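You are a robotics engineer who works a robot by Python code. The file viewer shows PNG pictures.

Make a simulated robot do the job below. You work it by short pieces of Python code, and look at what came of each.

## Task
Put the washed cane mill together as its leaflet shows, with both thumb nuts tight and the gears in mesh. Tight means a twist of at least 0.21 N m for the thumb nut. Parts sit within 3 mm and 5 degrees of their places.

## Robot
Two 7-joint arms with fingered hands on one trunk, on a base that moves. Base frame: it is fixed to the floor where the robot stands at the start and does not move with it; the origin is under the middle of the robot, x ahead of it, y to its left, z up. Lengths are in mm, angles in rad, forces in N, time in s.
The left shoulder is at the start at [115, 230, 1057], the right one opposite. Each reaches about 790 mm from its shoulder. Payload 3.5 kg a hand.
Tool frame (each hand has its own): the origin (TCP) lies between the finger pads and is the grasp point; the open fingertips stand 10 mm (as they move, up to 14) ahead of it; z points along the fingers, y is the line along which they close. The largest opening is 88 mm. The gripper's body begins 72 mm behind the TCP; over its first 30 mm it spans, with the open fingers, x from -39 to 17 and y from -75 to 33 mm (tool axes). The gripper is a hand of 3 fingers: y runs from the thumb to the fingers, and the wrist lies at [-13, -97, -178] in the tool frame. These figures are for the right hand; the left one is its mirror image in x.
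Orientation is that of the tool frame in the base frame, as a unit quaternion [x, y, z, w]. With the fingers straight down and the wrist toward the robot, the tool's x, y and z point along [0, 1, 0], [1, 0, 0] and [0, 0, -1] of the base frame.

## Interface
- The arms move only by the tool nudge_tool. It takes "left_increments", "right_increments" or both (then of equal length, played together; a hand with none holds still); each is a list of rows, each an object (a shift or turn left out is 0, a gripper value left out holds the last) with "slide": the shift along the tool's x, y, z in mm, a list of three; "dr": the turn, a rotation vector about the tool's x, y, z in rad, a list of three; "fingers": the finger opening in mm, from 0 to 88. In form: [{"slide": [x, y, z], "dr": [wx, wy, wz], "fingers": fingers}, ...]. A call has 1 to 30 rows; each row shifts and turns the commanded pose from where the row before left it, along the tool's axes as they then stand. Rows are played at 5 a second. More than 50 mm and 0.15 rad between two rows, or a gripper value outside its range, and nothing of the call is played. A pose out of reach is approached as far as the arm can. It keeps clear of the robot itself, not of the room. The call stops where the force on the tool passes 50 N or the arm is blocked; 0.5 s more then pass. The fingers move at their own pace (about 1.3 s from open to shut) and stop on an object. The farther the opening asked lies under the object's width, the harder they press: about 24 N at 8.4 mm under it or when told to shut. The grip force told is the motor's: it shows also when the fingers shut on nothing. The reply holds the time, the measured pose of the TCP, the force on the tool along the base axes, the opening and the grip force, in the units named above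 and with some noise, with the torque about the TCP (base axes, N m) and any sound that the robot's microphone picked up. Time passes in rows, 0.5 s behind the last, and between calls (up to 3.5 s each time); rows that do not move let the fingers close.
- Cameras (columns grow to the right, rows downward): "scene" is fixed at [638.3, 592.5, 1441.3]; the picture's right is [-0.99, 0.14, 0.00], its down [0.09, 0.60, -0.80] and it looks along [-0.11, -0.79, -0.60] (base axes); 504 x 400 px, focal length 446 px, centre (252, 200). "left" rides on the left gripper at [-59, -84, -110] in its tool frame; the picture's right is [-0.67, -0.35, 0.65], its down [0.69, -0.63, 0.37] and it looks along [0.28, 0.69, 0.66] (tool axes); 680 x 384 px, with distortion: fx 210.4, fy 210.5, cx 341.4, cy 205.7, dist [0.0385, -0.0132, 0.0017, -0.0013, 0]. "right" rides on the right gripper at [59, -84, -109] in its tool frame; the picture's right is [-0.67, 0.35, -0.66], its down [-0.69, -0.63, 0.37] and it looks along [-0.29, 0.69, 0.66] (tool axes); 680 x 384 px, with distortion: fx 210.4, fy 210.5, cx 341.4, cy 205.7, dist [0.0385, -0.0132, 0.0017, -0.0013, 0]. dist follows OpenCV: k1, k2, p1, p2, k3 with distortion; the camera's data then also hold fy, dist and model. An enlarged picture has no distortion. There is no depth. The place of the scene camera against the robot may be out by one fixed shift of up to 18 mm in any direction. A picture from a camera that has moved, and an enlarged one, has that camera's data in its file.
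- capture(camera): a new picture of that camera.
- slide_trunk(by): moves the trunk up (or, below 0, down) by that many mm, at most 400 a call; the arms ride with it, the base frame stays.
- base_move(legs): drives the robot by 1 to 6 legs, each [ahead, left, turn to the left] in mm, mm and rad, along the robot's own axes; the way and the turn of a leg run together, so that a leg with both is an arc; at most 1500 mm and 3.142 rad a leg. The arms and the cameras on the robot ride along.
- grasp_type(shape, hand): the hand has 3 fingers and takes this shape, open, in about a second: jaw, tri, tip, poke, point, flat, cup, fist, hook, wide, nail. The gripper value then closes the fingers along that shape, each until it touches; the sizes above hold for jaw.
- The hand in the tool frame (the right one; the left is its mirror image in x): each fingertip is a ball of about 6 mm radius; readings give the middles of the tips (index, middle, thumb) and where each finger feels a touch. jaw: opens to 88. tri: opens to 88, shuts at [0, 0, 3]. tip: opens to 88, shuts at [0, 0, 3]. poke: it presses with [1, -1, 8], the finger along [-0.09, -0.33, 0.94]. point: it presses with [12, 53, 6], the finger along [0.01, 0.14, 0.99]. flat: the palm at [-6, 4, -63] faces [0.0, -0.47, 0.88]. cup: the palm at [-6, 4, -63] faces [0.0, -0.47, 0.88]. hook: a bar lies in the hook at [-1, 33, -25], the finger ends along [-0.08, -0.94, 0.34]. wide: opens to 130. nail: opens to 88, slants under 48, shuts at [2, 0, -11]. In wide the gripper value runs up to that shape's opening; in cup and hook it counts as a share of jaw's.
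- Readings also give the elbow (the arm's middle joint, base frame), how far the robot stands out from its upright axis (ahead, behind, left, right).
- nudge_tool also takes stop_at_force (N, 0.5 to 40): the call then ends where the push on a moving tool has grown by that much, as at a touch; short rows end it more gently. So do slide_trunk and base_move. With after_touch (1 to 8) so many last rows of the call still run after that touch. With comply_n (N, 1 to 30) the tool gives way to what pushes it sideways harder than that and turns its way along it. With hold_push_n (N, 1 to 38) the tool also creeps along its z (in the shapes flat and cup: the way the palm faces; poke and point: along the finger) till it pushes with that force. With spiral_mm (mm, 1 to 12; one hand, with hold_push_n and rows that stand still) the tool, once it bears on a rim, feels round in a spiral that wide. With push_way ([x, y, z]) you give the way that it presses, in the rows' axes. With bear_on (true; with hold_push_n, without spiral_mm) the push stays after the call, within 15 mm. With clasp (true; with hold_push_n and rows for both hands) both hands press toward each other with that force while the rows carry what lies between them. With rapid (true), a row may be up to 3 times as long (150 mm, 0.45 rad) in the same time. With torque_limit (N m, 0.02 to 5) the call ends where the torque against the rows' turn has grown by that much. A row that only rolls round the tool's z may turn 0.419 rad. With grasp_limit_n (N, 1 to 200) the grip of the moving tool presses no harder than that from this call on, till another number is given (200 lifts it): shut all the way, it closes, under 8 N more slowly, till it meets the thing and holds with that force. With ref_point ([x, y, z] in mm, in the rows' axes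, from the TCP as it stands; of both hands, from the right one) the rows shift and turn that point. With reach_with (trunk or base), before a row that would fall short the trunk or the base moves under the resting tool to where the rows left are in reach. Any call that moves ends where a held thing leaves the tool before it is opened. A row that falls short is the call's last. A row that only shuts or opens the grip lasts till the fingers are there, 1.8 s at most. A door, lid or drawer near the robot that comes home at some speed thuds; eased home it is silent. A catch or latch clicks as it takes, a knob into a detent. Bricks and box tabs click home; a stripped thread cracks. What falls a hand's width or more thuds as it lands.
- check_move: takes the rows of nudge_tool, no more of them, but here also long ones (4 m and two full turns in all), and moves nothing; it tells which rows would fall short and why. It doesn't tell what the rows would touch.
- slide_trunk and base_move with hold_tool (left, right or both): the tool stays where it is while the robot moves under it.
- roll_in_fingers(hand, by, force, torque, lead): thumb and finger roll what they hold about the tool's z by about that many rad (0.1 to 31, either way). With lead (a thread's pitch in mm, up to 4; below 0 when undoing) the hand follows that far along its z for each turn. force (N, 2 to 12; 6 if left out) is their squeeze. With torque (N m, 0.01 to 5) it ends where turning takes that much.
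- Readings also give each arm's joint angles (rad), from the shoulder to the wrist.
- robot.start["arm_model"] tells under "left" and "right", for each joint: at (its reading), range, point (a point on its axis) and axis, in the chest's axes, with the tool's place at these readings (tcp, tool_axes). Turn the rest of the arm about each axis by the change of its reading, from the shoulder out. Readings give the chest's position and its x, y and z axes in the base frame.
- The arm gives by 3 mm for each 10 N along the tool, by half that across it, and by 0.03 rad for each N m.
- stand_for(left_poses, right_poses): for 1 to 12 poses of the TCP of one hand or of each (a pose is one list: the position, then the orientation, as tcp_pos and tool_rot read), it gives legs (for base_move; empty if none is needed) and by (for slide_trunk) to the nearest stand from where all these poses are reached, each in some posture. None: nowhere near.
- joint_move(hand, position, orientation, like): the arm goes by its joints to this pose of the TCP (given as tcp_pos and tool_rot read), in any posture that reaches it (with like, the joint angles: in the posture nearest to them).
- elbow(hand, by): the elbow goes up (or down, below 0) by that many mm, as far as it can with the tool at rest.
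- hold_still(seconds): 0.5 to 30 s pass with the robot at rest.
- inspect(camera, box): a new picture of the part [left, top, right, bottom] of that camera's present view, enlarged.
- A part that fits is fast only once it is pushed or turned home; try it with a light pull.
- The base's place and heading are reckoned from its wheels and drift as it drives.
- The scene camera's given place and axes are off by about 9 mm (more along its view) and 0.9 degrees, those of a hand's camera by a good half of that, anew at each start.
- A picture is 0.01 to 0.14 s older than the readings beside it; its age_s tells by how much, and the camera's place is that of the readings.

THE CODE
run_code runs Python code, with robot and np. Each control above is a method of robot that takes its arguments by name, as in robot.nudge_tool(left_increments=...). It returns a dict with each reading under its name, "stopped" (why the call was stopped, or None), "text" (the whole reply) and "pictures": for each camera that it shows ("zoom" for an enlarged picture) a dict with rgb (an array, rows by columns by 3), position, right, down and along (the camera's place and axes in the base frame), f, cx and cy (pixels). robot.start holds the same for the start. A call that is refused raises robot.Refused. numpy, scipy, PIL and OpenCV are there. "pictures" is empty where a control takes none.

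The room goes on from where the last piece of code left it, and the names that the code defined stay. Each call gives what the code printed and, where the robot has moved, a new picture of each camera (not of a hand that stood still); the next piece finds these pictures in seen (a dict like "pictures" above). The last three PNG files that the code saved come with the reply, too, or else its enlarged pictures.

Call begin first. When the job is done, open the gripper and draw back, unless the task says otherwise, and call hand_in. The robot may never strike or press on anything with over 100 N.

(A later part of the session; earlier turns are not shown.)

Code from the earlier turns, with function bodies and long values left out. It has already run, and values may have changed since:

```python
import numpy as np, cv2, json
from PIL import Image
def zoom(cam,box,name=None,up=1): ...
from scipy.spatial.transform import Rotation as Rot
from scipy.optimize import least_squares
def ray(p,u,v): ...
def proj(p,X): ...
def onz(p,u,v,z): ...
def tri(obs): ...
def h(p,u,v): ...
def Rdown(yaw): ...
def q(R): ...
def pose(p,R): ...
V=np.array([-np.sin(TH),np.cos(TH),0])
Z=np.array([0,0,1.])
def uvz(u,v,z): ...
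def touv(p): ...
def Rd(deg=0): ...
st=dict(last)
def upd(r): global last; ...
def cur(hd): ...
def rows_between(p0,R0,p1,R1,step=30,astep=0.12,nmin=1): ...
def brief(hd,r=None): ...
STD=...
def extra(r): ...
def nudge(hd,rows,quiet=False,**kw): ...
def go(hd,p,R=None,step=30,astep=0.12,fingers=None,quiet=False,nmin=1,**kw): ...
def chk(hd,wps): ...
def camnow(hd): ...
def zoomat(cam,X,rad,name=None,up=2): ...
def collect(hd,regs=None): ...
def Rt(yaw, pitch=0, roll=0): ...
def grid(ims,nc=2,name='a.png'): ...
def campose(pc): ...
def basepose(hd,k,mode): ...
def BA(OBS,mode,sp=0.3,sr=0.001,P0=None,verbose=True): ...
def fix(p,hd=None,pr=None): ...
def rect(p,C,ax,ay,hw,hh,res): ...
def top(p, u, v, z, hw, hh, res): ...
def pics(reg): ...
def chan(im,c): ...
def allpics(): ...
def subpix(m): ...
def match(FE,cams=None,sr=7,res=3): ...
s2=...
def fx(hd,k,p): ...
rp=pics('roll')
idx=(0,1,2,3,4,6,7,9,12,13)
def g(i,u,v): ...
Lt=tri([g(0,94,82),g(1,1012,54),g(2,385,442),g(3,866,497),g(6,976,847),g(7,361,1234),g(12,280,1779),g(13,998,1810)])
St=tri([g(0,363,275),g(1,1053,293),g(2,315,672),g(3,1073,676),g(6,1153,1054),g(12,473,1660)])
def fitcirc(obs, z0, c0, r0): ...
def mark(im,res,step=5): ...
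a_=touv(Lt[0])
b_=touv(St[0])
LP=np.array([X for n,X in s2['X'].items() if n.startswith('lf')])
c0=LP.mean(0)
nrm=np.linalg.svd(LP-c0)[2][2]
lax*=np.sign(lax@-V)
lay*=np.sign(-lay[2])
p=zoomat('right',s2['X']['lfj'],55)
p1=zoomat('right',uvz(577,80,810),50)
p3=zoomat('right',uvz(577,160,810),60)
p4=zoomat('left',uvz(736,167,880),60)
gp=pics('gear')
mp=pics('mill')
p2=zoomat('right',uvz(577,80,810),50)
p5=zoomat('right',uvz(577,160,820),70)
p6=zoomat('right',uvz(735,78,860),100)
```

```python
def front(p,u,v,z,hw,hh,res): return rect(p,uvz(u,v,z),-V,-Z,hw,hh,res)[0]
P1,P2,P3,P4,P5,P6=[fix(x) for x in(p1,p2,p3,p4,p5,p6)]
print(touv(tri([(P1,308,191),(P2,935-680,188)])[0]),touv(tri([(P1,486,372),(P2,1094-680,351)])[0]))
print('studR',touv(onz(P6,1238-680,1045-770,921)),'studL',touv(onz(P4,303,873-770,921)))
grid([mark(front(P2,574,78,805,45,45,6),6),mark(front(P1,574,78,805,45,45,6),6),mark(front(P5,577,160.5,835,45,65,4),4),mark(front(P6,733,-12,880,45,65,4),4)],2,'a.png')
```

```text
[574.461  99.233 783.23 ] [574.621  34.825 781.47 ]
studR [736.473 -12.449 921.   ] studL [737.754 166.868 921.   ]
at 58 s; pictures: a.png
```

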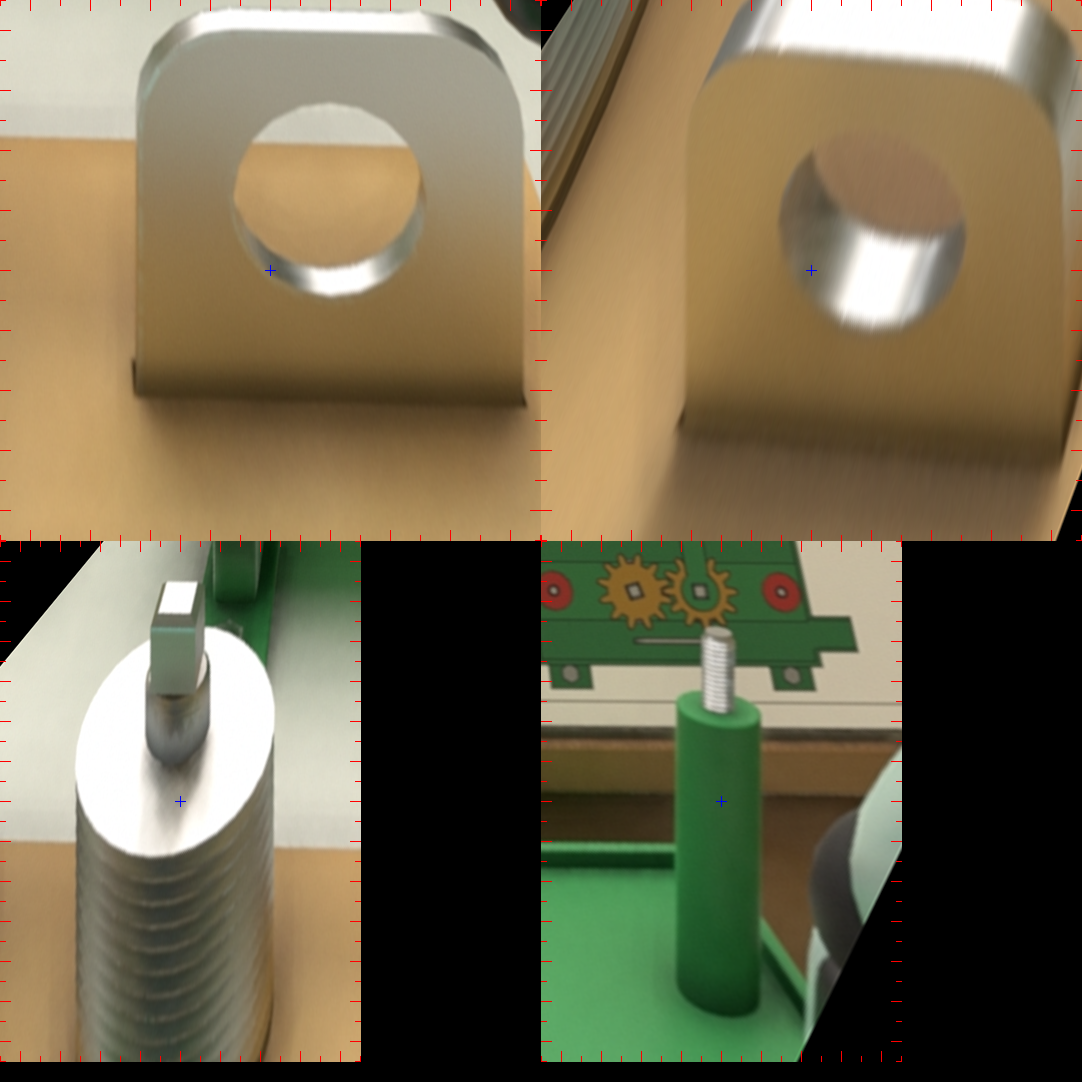

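```python
MY=-1.0
def goto(hd,p,R=None,tol=0.5,n=2,**kw):
    if R is None: R=cur(hd)[1]
    r=go(hd,p,R,quiet=True,**kw)
    kw.pop('fingers',None)
    for i in range(n):
        if r['stopped']: break
        p0,R0=cur(hd)
        if np.linalg.norm(p0-p)<tol and Rot.from_matrix(R0.T@R).magnitude()<0.004: break
        if np.linalg.norm(p0-p)>8: print('far off',touv(p0-p)); break
        r=go(hd,p,R,quiet=True,**kw)
    brief(hd); return r
def extra(r):
    for l in r['text'].split('\n'):
        if l.split(':')[0] not in STD and 'joints allow a turn' not in l: print('   >',l)
def fingers(hd,w,**kw):
    r=nudge(hd,[{'fingers':w}],**kw); print('   tips',st[hd+'_fingertips']); return r
goto('right',uvz(500,100,980),Rt(0))
goto('right',uvz(577,160,980),Rt(0))
chk('left',[(uvz(600,430,1000),Rt(-70))])
goto('left',uvz(600,430,1000),Rt(-70))
ims=[]
for w in(88,48,3):
    fingers('right',w)
    p=fix(zoomat('left',cur('right')[0]+Z*45,90)); pt,R_=cur('right')
    ims.append(mark(rect(p,pt-R_[:,2]*40,R_[:,1],R_[:,2],80,60,4)[0],4))
grid(ims+[p['rgb']],2)
```

```text
t=61.0 right uvz=[499.9 100.1 980.7] yaw=-0.2 tilt=[0.2 0.4] F=[ 0.5 -0.8 -0.4] T=[-0.02  0.03 -0.02] w=87.8 ff=0.1 stop=None
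t=63.2 right uvz=[577.1 161.2 980. ] yaw=0.2 tilt=[-0.1 -0.1] F=[-0.7 -0.9  0.7] T=[ 0.   -0.04  0.01] w=87.8 ff=0.1 stop=None
every row is in reach
left fingertips at the last pose, as now bent (base frame): [[704.0, 163.0, 997.0], [718.0, 162.0, 997.0], [706.0, 262.0, 999.0]]
t=67.9 left uvz=[ 599.2  430.8 1001.4] yaw=-69.9 tilt=[-0.5  0.3] F=[-0.2 -0.2  0.5] T=[-0.02  0.    0.  ] w=87.8 ff=0.0 stop=None
t=68.3 right uvz=[577.1 161.1 980. ] yaw=0.2 tilt=[-0.1 -0.1] F=[-0.5 -0.3  0.4] T=[-0.    0.04  0.  ] w=87.8 ff=0.0 stop=None
   > left_mean force: [-0.48, -0.1, 0.07]
   > right_mean force: [0.42, 0.06, -0.15]
   tips [[5.3, 48.9, 2.1], [-9.1, 49.9, 2.7], [-0.4, -50.7, 0.8]]
t=70.0 right uvz=[577.2 161.1 980. ] yaw=0.2 tilt=[-0.1 -0.1] F=[ 0.8 -0.2 -0.2] T=[ 0.03  0.   -0.02] w=46.9 ff=0.1 stop=None
   > left_mean force: [0.18, 0.09, 0.11]
   > right_mean force: [0.12, 0.07, -0.02]
   tips [[4.7, 29.1, 4.1], [-9.4, 30.1, 3.5], [-0.2, -30.1, 2.7]]
t=72.3 right uvz=[577.2 161.1 979.9] yaw=0.2 tilt=[-0.1 -0.1] F=[ 0.   0.  -0.5] T=[ 0.03  0.02 -0.01] w=4.4 ff=0.0 stop=None
   > left_mean force: [0.0, -0.11, -0.07]
   > right_mean force: [0.01, 0.05, 0.0]
   tips [[4.7, 6.9, 3.4], [-8.9, 6.8, 2.7], [0.0, -8.5, 1.7]]
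at 72 s; pictures: scene, right, left, a.png
```

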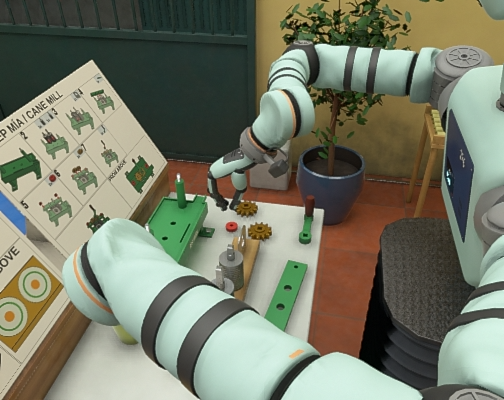

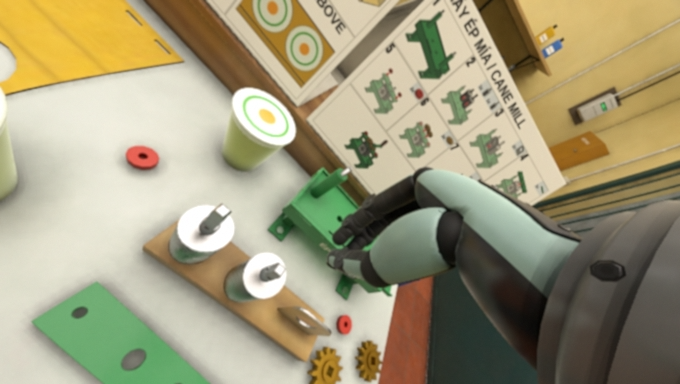

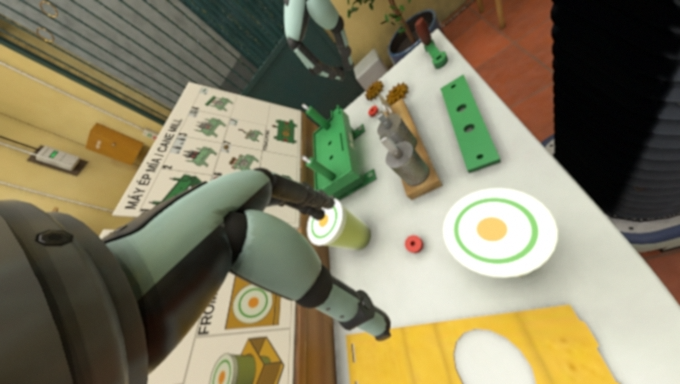

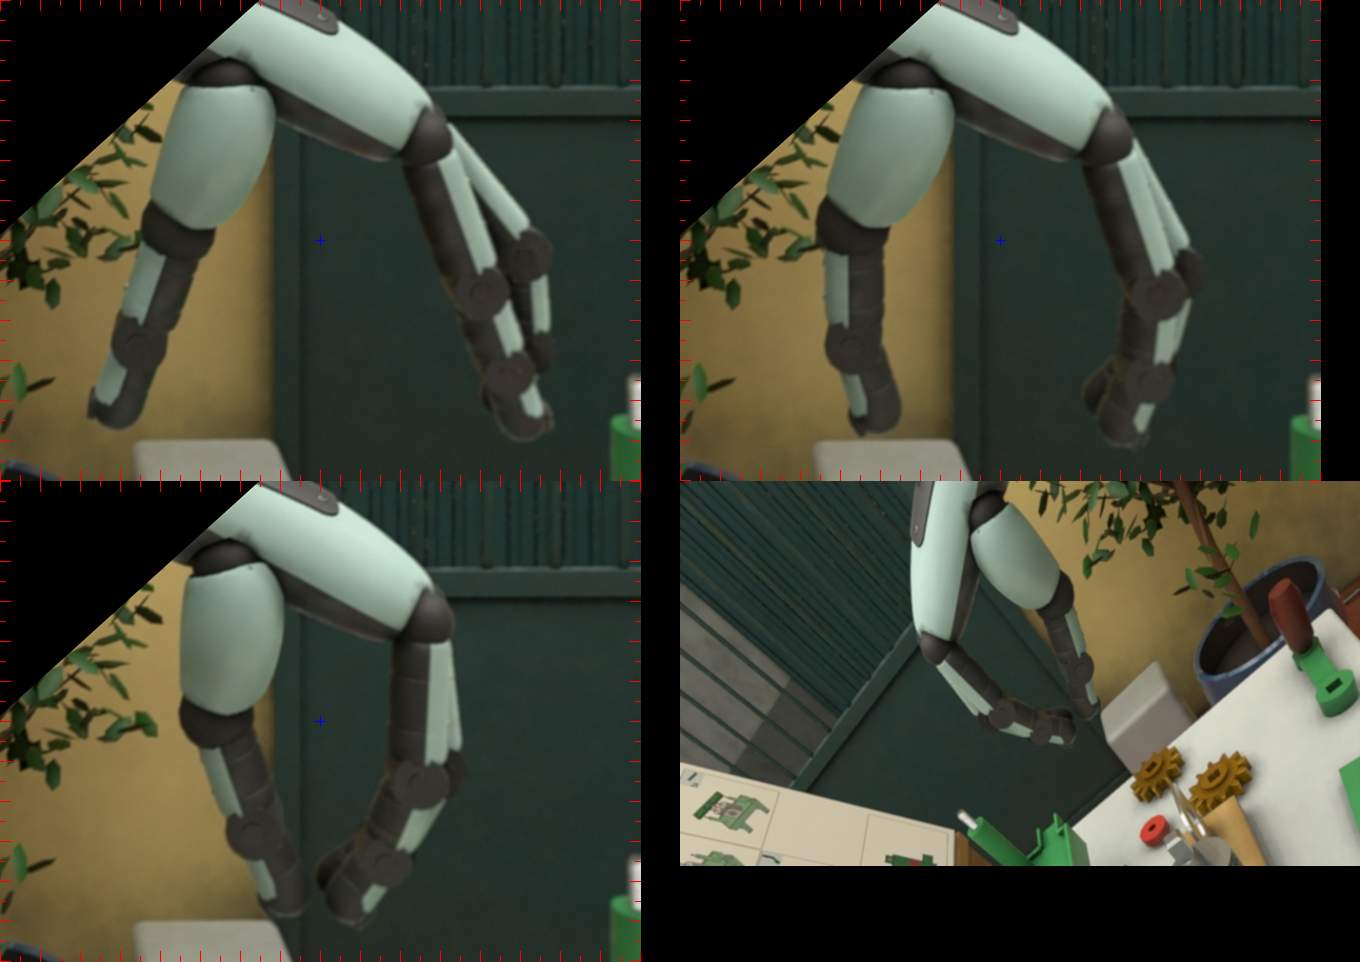

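```python
fingers('right',72)
RS=np.array([576.8,160.5]); RL=np.array([577.85,237.2])
def tcp_for(uvzp,R,off):  # TCP so that tool-frame point off lands on uvzp
    return uvz(*uvzp)-R@np.array(off,float)
R0=Rt(MY)
goto('right',tcp_for((*RS,900),R0,(-1,0,0)),R0)
goto('right',tcp_for((*RS,838),R0,(-1,0,0)),R0,step=15,stop_at_force=8)
pa=fix(zoomat('right',uvz(*RS,850),45)); pb=fix(zoomat('left',uvz(*RS,850),60))
grid([pa['rgb'],pb['rgb'],mark(top(pa,*RS,852.7,45,45,4),4)],2)
```

```text
t=73.5 right uvz=[577.2 161.1 980. ] yaw=0.2 tilt=[-0.1 -0.1] F=[-0.5 -0.2 -0.3] T=[-0.01 -0.03  0.  ] w=72.7 ff=0.0 stop=None
   > left_mean force: [0.02, 0.0, -0.07]
   > right_mean force: [-0.02, 0.07, -0.2]
   tips [[5.2, 41.0, 3.8], [-9.1, 40.7, 2.8], [-0.6, -42.5, 2.7]]
t=75.7 right uvz=[575.1 163.2 900.5] yaw=-1.3 tilt=[ 0.  -0.2] F=[ 0.1  0.3 -0.4] T=[-0.02  0.03 -0.01] w=72.7 ff=0.1 stop=None
t=79.9 right uvz=[577.8 161.3 838.1] yaw=-1.3 tilt=[-0.1  0.1] F=[ 0.2  0.2 -0.4] T=[ 0.   -0.01  0.01] w=72.7 ff=0.0 stop=None
at 80 s; pictures: scene, right, a.png
```

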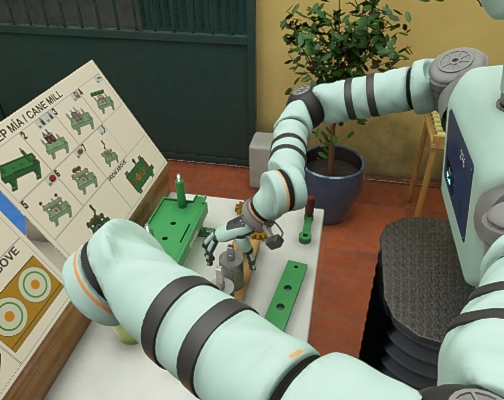

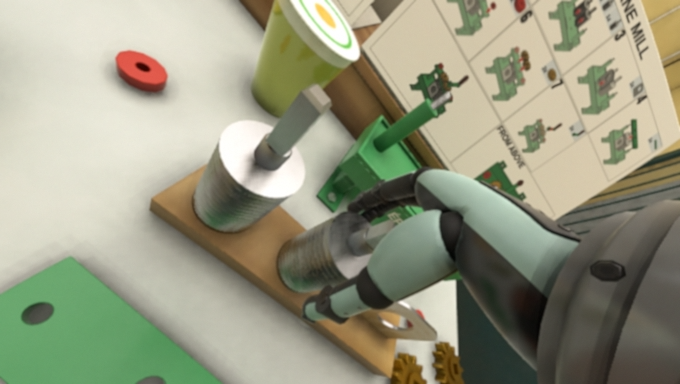

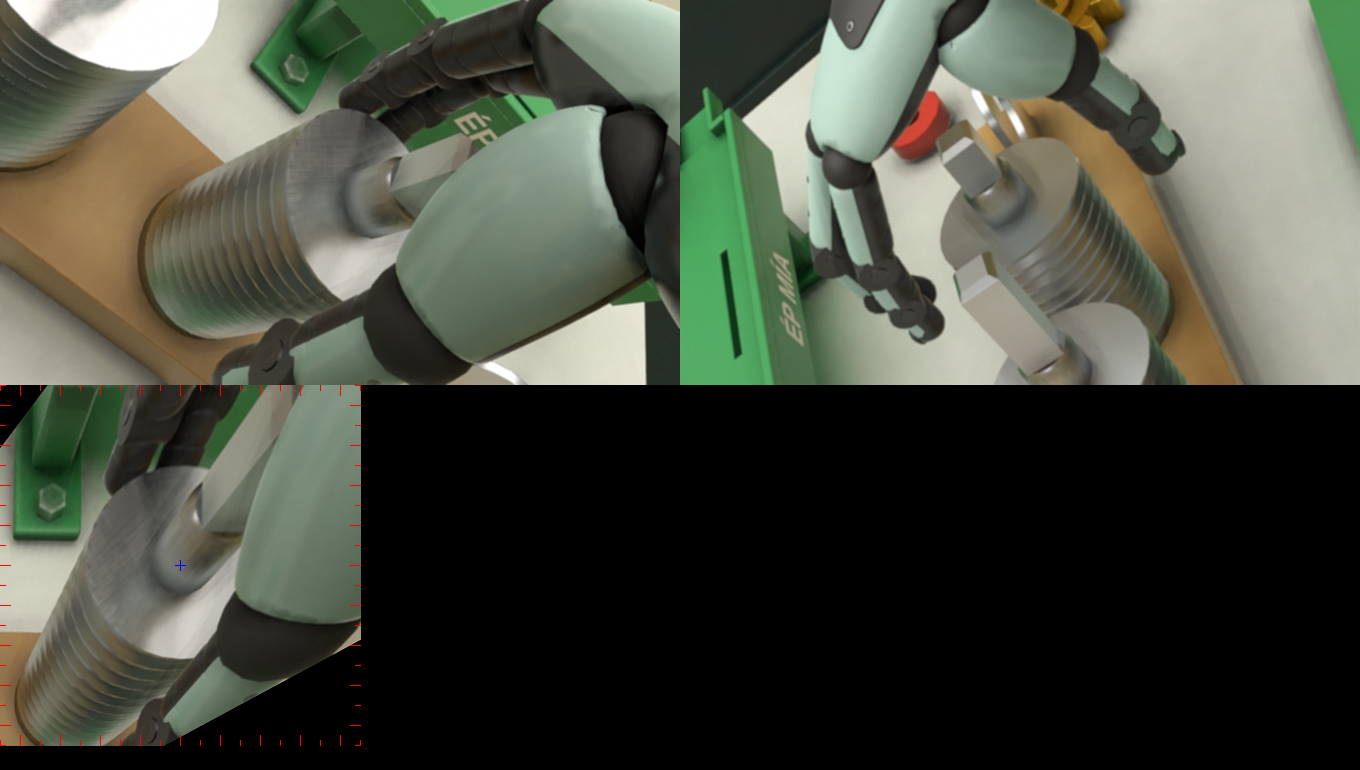

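```python
r=nudge('right',[{'fingers':54}])
r=nudge('right',[{'fingers':30},{},{},{}]); print(st['right_fingertips'])
r=nudge('right',[{'slide':[0,0,-2]}]*3+[{},{},{}])
r=nudge('right',[{'slide':[0,0,-5]}]*6+[{},{},{}]); print(st['right_fingertips'])
pt,R_=cur('right')
pa=fix(zoomat('right',pt-Z*15,50)); pb=fix(zoomat('left',pt-Z*15,70)); pc=zoomat('scene',pt-Z*15,70)
grid([pa['rgb'],pb['rgb'],pc['rgb']],2)
```

```text
t=81.4 right uvz=[577.8 161.4 838.1] yaw=-1.3 tilt=[-0.   0.2] F=[ 0.5 -0.2  0.1] T=[0.   0.   0.03] w=54.4 ff=0.1 stop=None
   > left_mean force: [-0.03, 0.06, 0.06]
   > right_mean force: [-0.16, 0.01, 0.28]
t=83.1 right uvz=[577.6 161.5 837.9] yaw=-1.3 tilt=[-0.   0.2] F=[-0.5  0.6 -0.1] T=[-0.02 -0.05 -0.07] w=35.6 ff=17.7 stop=None
   > left_mean force: [0.13, -0.04, -0.17]
   > right_mean force: [-0.24, 0.43, 0.02]
   > right_touch: [[5.1, 22.3, 2.5], [-8.0, 23.0, 3.4], [0.6, -24.1, 3.4]]
[[5.7, 26.2, 2.6], [-10.1, 26.3, 2.8], [1.1, -26.9, 3.3]]
t=84.5 right uvz=[579.5 161.  841. ] yaw=-1.3 tilt=[-0.1  0.2] F=[-0.2 -0.5 -9.6] T=[-0.01  0.02  0.01] w=36.5 ff=18.3 stop=None
   > left_mean force: [-0.1, -0.09, 0.0]
   > right_mean force: [-0.31, -0.14, -9.45]
   > right_touch: [[4.0, 22.7, 2.7], [-8.6, 22.9, 4.0], [-1.9, -23.7, 3.7]]
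t=86.4 right uvz=[578.2 161.7 874.1] yaw=-1.4 tilt=[-0.1 -0.1] F=[ 1.   0.4 -9.7] T=[0.   0.02 0.01] w=36.3 ff=18.6 stop=None
   > left_mean force: [-0.17, -0.11, -0.13]
   > right_mean force: [-0.3, 0.31, -9.66]
   > right_touch: [[3.0, 23.0, 2.7], [-8.4, 23.3, 4.0], [0.5, -24.1, 3.0]]
[[5.7, 26.2, 2.6], [-10.5, 25.9, 4.0], [-0.4, -28.5, 2.6]]
at 86 s; pictures: scene, right, a.png
```

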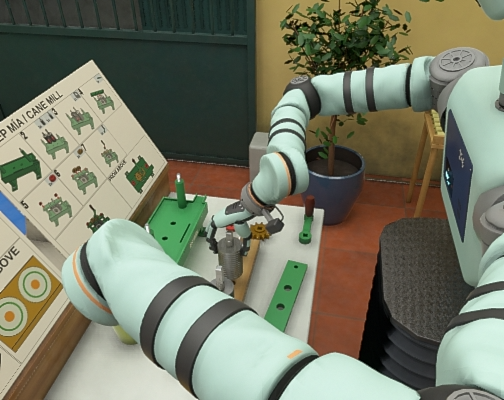

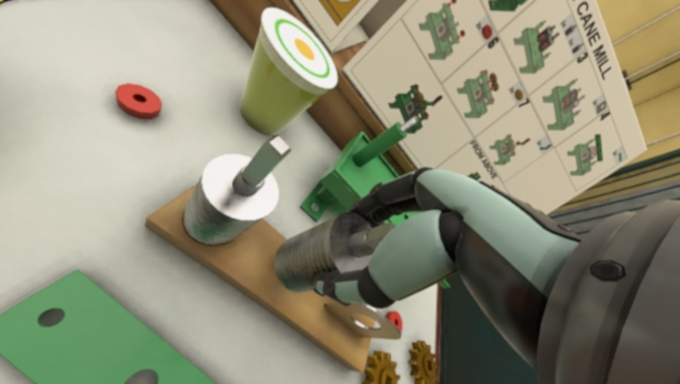

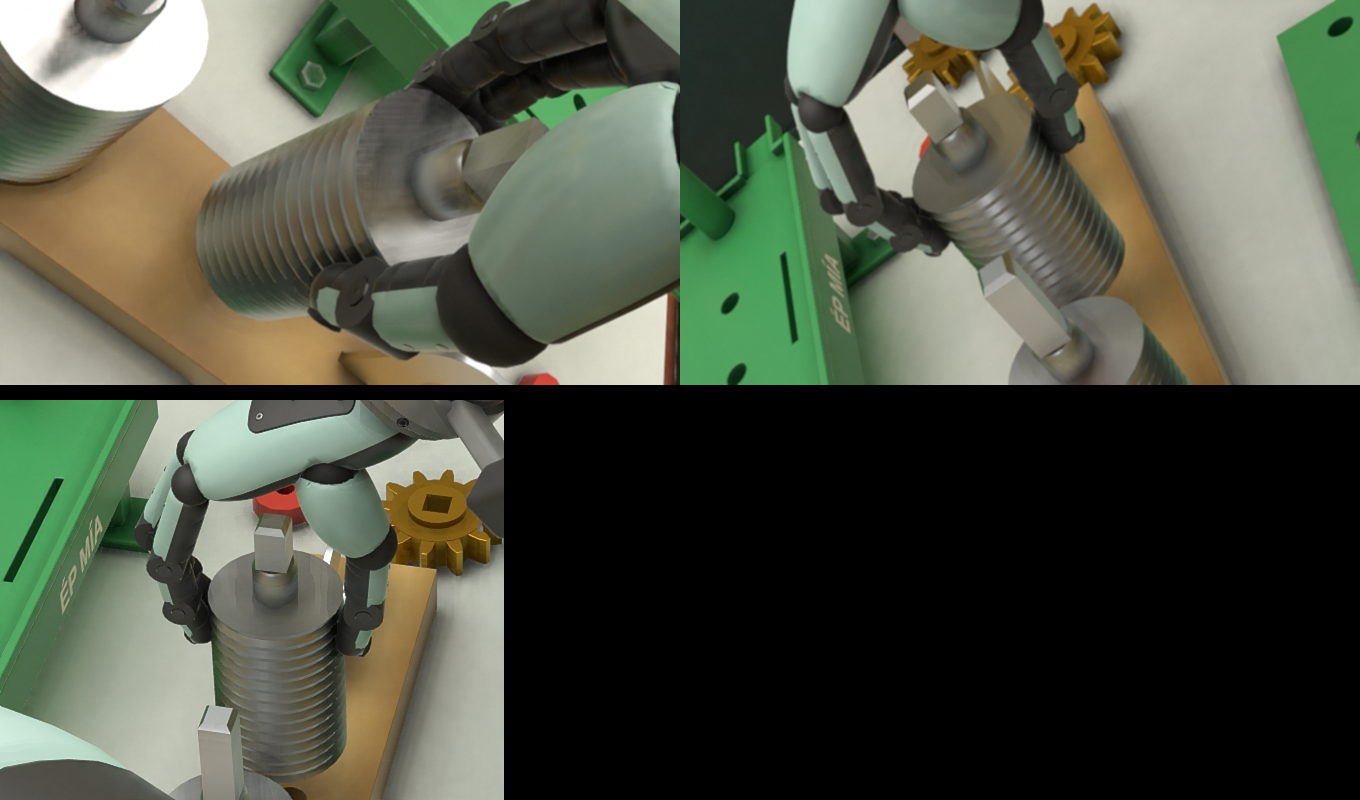

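```python
go('right',uvz(578,161,1030),Rt(MY),step=20)
upd(robot.hold_still(seconds=0.5))
pt,R_=cur('right')
pa=fix(zoomat('right',pt-Z*15,50)); pb=fix(zoomat('left',pt-Z*20,70)); pc=zoomat('scene',pt-Z*15,70)
d=pt-pb['position']; d[2]=0; d/=np.linalg.norm(d); ax=np.cross(d,Z)
grid([pa['rgb'],pb['rgb'],pc['rgb'],mark(rect(pb,pt-Z*15,ax,-Z,50,70,4)[0],4)],2)
```

```text
t=88.5 right uvz=[ 578.5  161.  1032.2] yaw=-0.9 tilt=[ 0.  -0.2] F=[ 0.7  1.3 -9.5] T=[0.01 0.   0.03] w=36.5 ff=17.5 stop=None
   > right_touch: [[5.0, 22.8, 4.3], [-8.3, 22.8, 3.9], [0.5, -24.3, 3.3]]
at 89 s; pictures: scene, right, a.png
```

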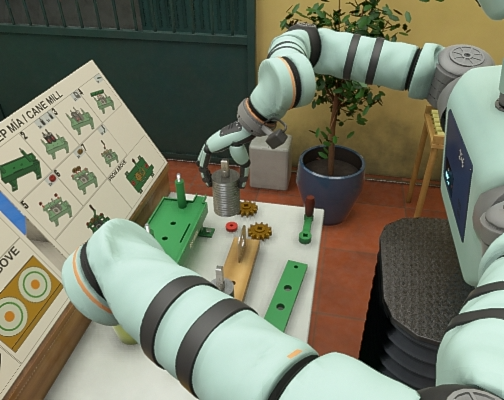

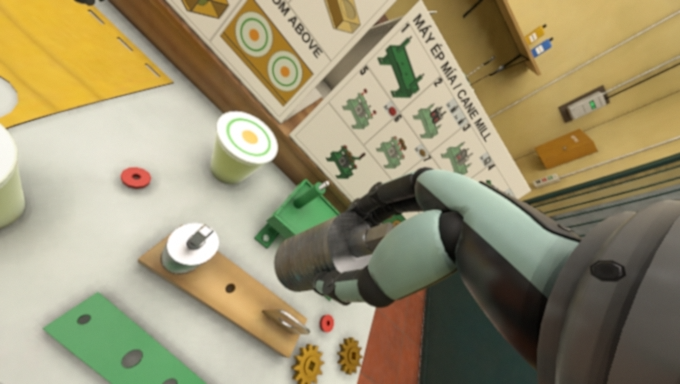

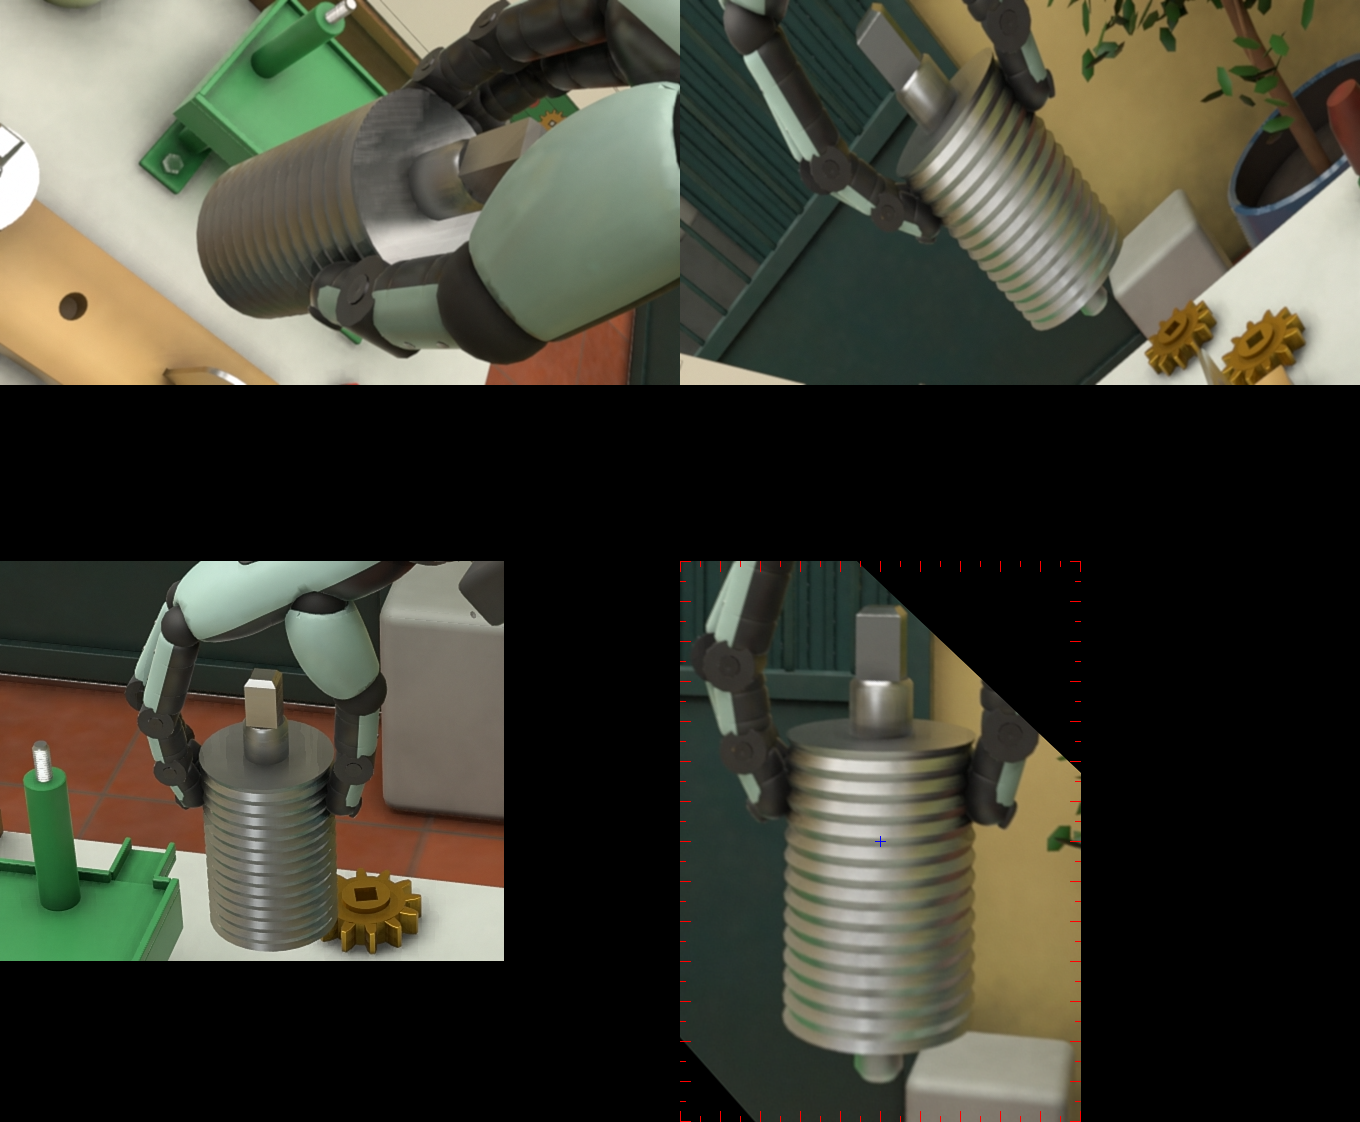

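```python
def circ(im,res,dx,dy,r,col=(255,0,255)):
    h,w=im.shape[:2]; cv2.circle(im,(int(round((w//2+dx*res)*16)),int(round((h//2+dy*res)*16))),int(round(r*res*16)),col,1,cv2.LINE_AA,4); return im
HL=np.array([735.3,104.0]); HR=np.array([734.4,52.1]); BED=831.2
ims=[]
for hd,k,p in [mp[i] for i in(0,3,5,10)]:
    for H in(HL,HR): ims.append(circ(mark(top(fx(hd,k,p),*H,BED,10,10,10),10),10,0,0,6.5))
grid(ims,4,'b.png')
R1=Rt(MY+15)
go('right',tcp_for((*HL,1032),R1,(-1.3,-0.3,0)),R1,step=15,astep=0.05)
goto('right',tcp_for((*HL,918),R1,(-1.3,-0.3,0)),R1,step=15)
upd(robot.hold_still(seconds=0.5))
pt,R_=cur('right')
pa=fix(zoomat('right',pt-Z*45,70)); pb=fix(zoomat('left',pt-Z*45,70)); pc=zoomat('scene',pt-Z*45,70)
grid([pa['rgb'],pb['rgb'],pc['rgb']],2)
```

```text
t=90.8 right uvz=[ 653.3  134.6 1034.3] yaw=6.5 tilt=[-0.2 -0. ] F=[-0.2 -0.4 -0.8] T=[ 0.03 -0.04  0.  ] w=28.0 ff=0.1 stop=stopped in row 8 (right hand): the held thing left the tool; the commanded pose is now the measured one
   > heard: thud
   > stopped in row 8 (right hand): the held thing left the tool; the commanded pose is now the measured one
t=94.5 right uvz=[735.8 104.5 919.9] yaw=14.0 tilt=[-0.1 -0.2] F=[ 0.4 -0.7 -0.7] T=[-0.05  0.   -0.01] w=29.9 ff=0.0 stop=None
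at 95 s; pictures: scene, right, b.png, a.png
```

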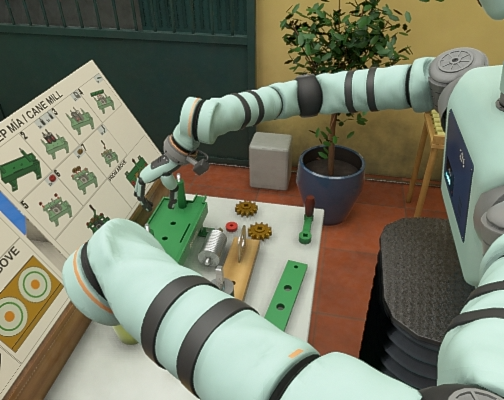

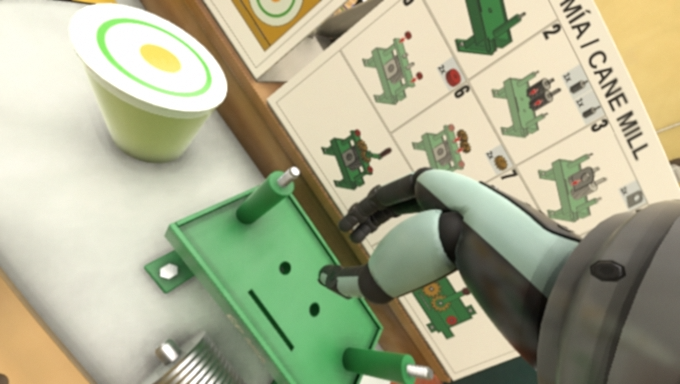

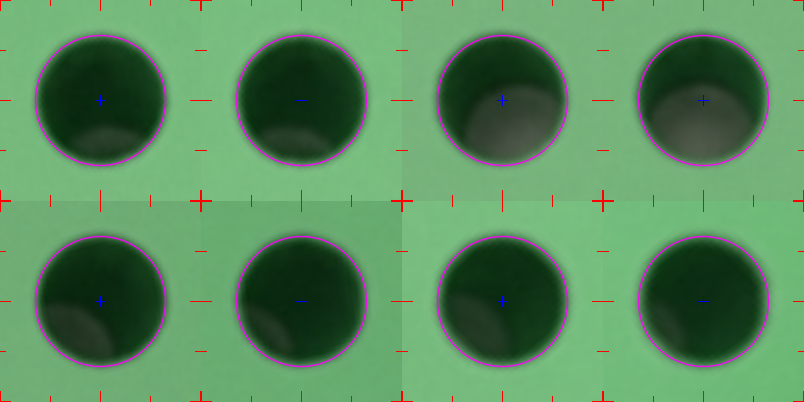

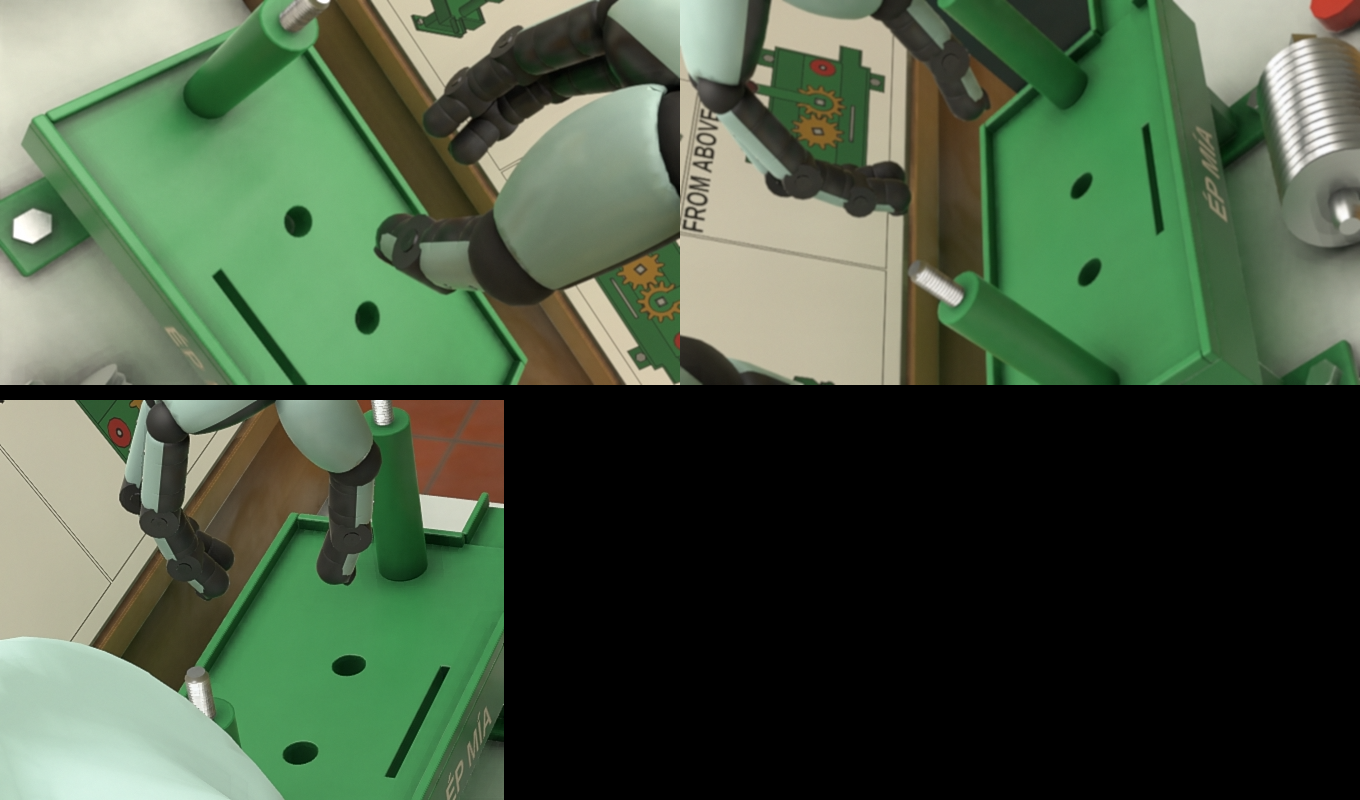

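```python
class Stop(Exception): pass
_n=nudge
def nudge(hd,rows,quiet=False,ok=False,**kw):
    r=upd(robot.nudge_tool(**{hd+'_increments':rows},**kw))
    if not quiet or r['stopped']: brief(hd,r)
    extra(r)
    if r['stopped'] and not ok: raise Stop(r['stopped'])
    return r
go('right',uvz(735,104,990),Rt(MY+15))
goto('right',uvz(660,50,980),Rt(MY+10),n=1)
upd(robot.hold_still(seconds=2))
X=uvz(640,70,785)
pa=fix(zoomat('right',X,80)); pb=fix(zoomat('left',X,80)); pc=zoomat('scene',X,80)
grid([pa['rgb'],pb['rgb'],pc['rgb'],mark(top(pa,640,70,786,90,60,3),3)],2)
```

```text
t=96.0 right uvz=[734.3 104.5 989.5] yaw=14.2 tilt=[0.3 0.1] F=[-0.4 -0.8 -0.1] T=[ 0.03  0.01 -0.01] w=29.9 ff=0.1 stop=None
t=97.7 right uvz=[659.   50.6 980. ] yaw=9.0 tilt=[-0.2 -0.3] F=[ 1.3 -0.4  0.4] T=[0.02 0.01 0.  ] w=29.9 ff=0.0 stop=None
at 100 s; pictures: scene, right, a.png
```

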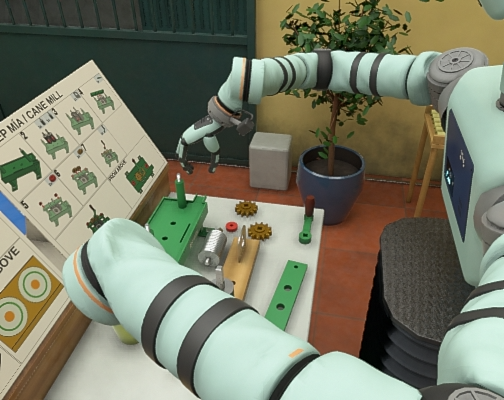

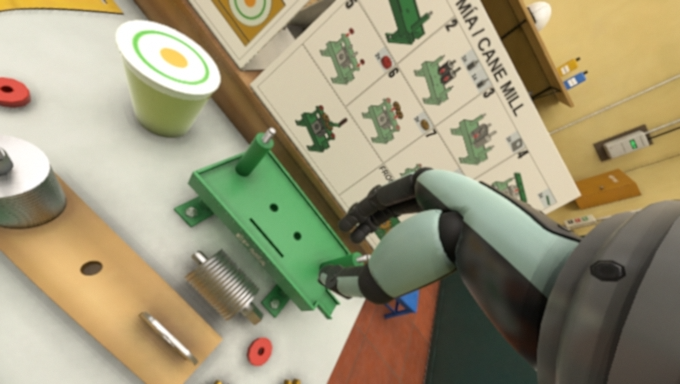

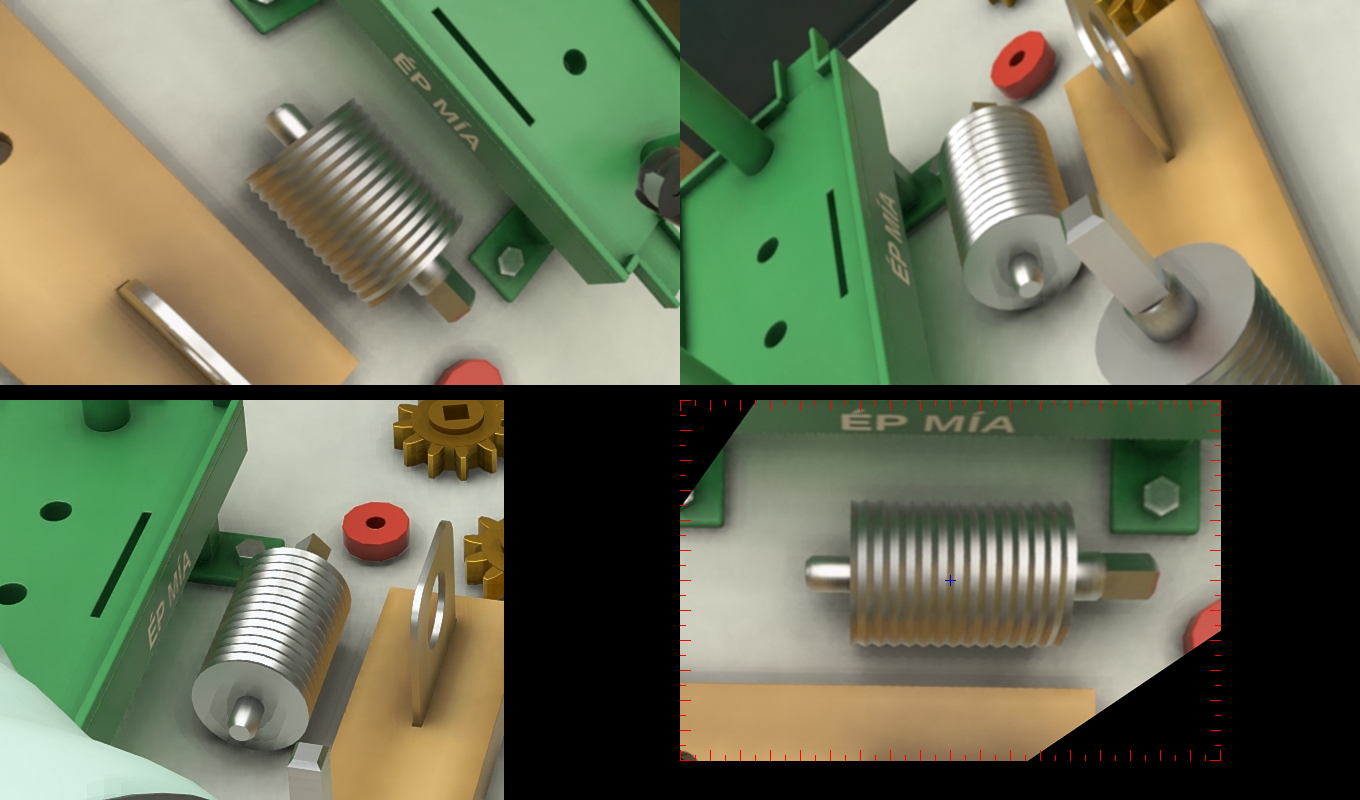

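```python
fingers('right',72)
R0=Rt(MY)
chk('right',[(tcp_for((*RL,980),R0,(-1,0,0)),R0),(tcp_for((*RL,846),R0,(-1,0,0)),R0)])
go('right',tcp_for((*RL,975),R0,(-1,0,0)),R0)
goto('right',tcp_for((*RL,925),R0,(-1,0,0)),R0)
goto('right',tcp_for((*RL,849),R0,(-1,0,0)),R0,step=15,stop_at_force=6)
upd(robot.hold_still(seconds=0.5))
pa=fix(zoomat('right',uvz(*RL,855),50)); pb=fix(zoomat('left',uvz(*RL,870),60))
pt,R_=cur('right')
grid([pa['rgb'],pb['rgb'],circ(mark(top(pa,*RL,852.7,45,45,4),4),4,0,0,24),mark(rect(pb,pt-R_[:,2]*30,R_[:,1],R_[:,2],60,60,4)[0],4)],2)
```

```text
t=100.6 right uvz=[659.2  50.7 979.9] yaw=9.0 tilt=[-0.2 -0.3] F=[0.2 0.3 0.2] T=[-0.    0.01  0.02] w=70.8 ff=0.0 stop=None
   > left_mean force: [0.04, -0.11, 0.51]
   > right_mean force: [-0.02, -0.12, 0.1]
   tips [[5.4, 41.9, 3.7], [-8.6, 42.5, 3.1], [-0.4, -42.2, 1.1]]
every row is in reach
right fingertips at the last pose, as now bent (base frame): [[666.0, 31.0, 845.0], [661.0, 17.0, 845.0], [585.0, 54.0, 846.0]]
t=102.6 right uvz=[577.1 237.3 976.2] yaw=-1.0 tilt=[0.2 0.5] F=[ 0.  -0.4 -0.2] T=[-0.02 -0.05  0.  ] w=71.3 ff=0.0 stop=None
t=104.9 right uvz=[577.3 240.7 925.4] yaw=-1.0 tilt=[-0.2 -0. ] F=[0.4 0.4 0. ] T=[ 0.01  0.03 -0.02] w=71.3 ff=0.2 stop=None
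t=109.7 right uvz=[577.3 237.6 849.1] yaw=-1.0 tilt=[0.1 0.1] F=[0.7 0.1 0.2] T=[-0.03 -0.02  0.05] w=71.3 ff=0.0 stop=None
at 110 s; pictures: scene, right, a.png
```

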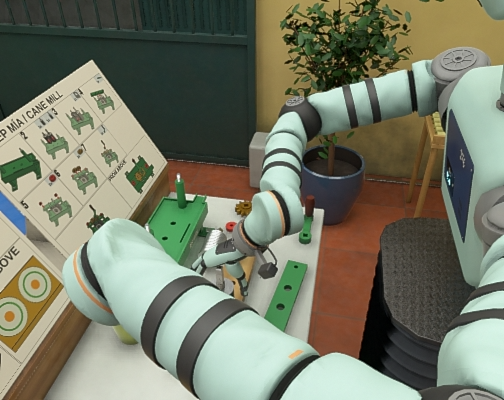

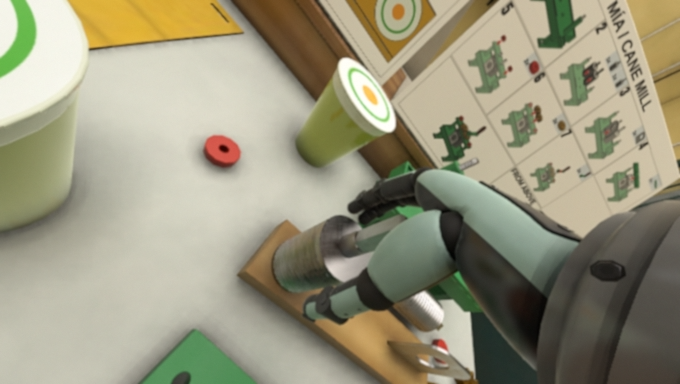

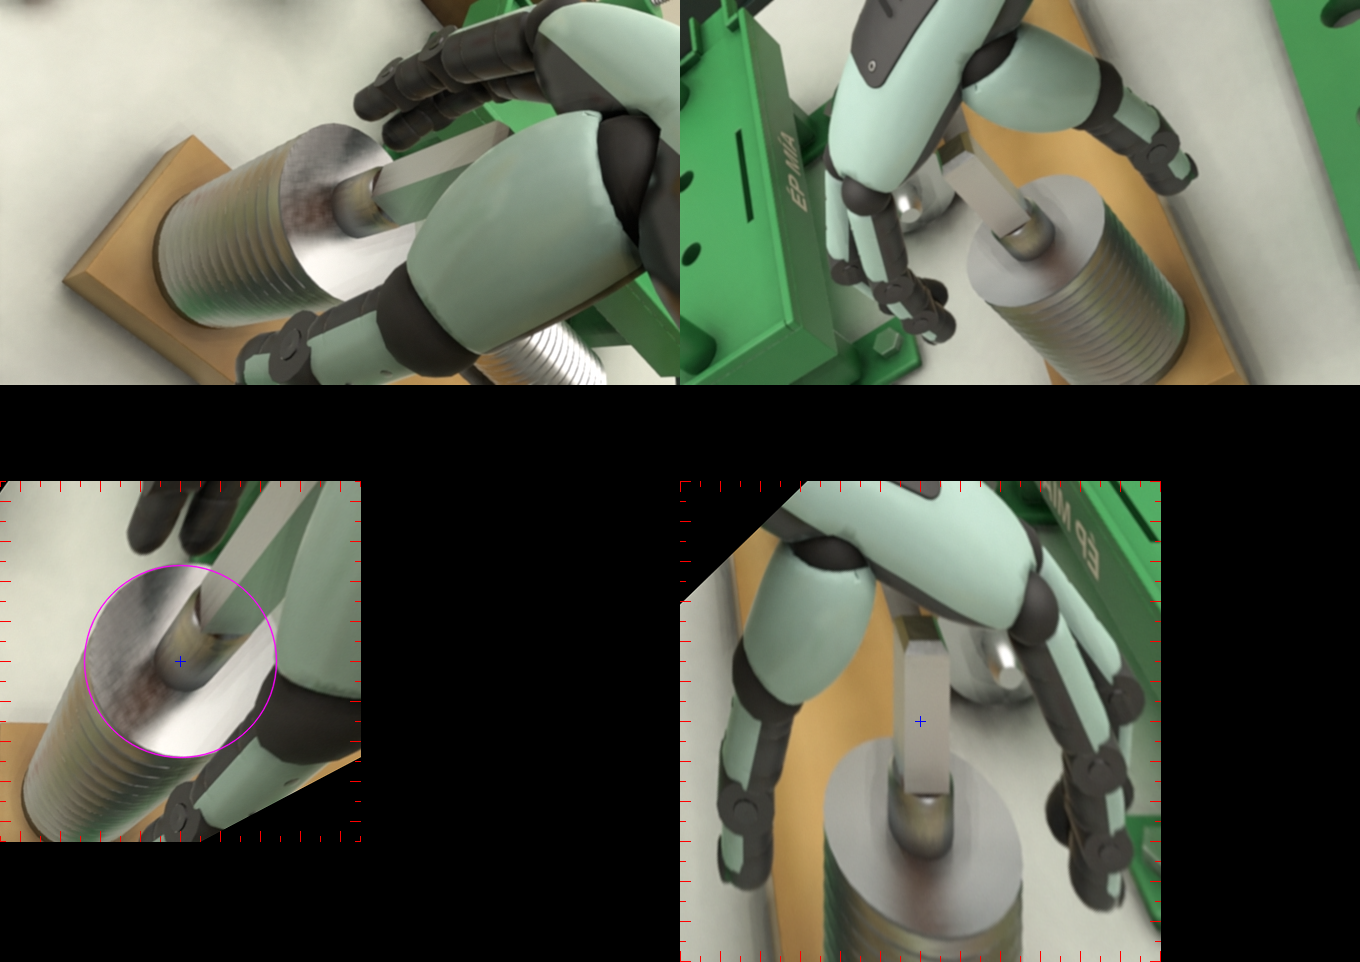

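```python
nudge('right',[{'slide':[0,0,2]}])
r=nudge('right',[{'fingers':52}],quiet=True)
r=nudge('right',[{'fingers':0},{},{},{}]); print(st['right_fingertips'])
for i in range(7):
    r=upd(robot.nudge_tool(right_increments=[{'slide':[0,0,1.3]},{},{},{}]))
    print(touv(cur('right')[0]),r.get('right_mean force'),r['right_grip_width'],r['right_finger_force'],r.get('right_touch'),r['stopped'])
    if r['stopped'] or r['right_ft_force'][2]>26: break
```

```text
t=110.7 right uvz=[575.8 238.  845.9] yaw=-1.2 tilt=[0.1 0.1] F=[-0.5 -0.8 -0.8] T=[ 0.01 -0.03 -0.01] w=71.3 ff=0.1 stop=None
   > left_mean force: [-0.13, -0.06, 0.0]
   > right_mean force: [0.03, 0.08, -0.07]
t=114.2 right uvz=[575.6 237.5 846.1] yaw=-1.0 tilt=[-0.   0.2] F=[ 0.1  1.7 -0.5] T=[ 0.    0.02 -0.01] w=37.1 ff=24.1 stop=None
   > left_mean force: [0.01, 0.11, 0.04]
   > right_mean force: [0.72, 0.16, 0.02]
   > right_touch: [[4.2, 25.1, 3.2], [-9.1, 23.7, 3.1], [0.6, -22.3, 1.9]]
[[5.4, 28.8, 2.9], [-10.4, 28.2, 3.0], [1.2, -26.4, 3.5]]
[575.485 237.452 845.9  ] [2.55, 1.51, 0.72] 37.0 24.0 [[3.6, 25.5, 2.5], [-9.0, 24.9, 2.8], [-0.9, -22.3, 2.6]] None
[575.606 238.338 845.4  ] [0.14, 1.04, 4.08] 37.0 23.9 [[5.6, 24.0, 1.8], [-8.0, 24.2, 2.8], [0.0, -21.9, 2.6]] None
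[575.763 238.497 845.2  ] [-0.14, 0.92, 6.26] 37.0 23.8 [[5.0, 24.4, 3.0], [-7.7, 23.6, 3.1], [0.0, -22.3, 3.5]] None
[575.858 238.529 844.9  ] [-0.38, 0.74, 8.94] 37.1 24.7 [[5.3, 24.2, 2.6], [-8.2, 23.8, 2.4], [0.2, -23.1, 3.9]] None
[578.109 237.5   845.4  ] [-0.94, 0.38, 11.03] 37.1 24.7 [[4.3, 24.2, 2.7], [-7.8, 24.3, 2.7], [1.1, -23.0, 3.0]] None
[578.172 237.626 845.2  ] [-0.96, 0.54, 13.45] 37.1 23.9 [[4.6, 24.4, 2.7], [-9.3, 24.6, 2.6], [-0.1, -23.3, 3.1]] None
[578.266 237.659 845.   ] [-1.15, -0.11, 15.59] 37.1 23.6 [[5.1, 23.6, 3.2], [-7.7, 24.5, 2.7], [0.7, -23.9, 3.4]] None
at 121 s; pictures: scene, right
```

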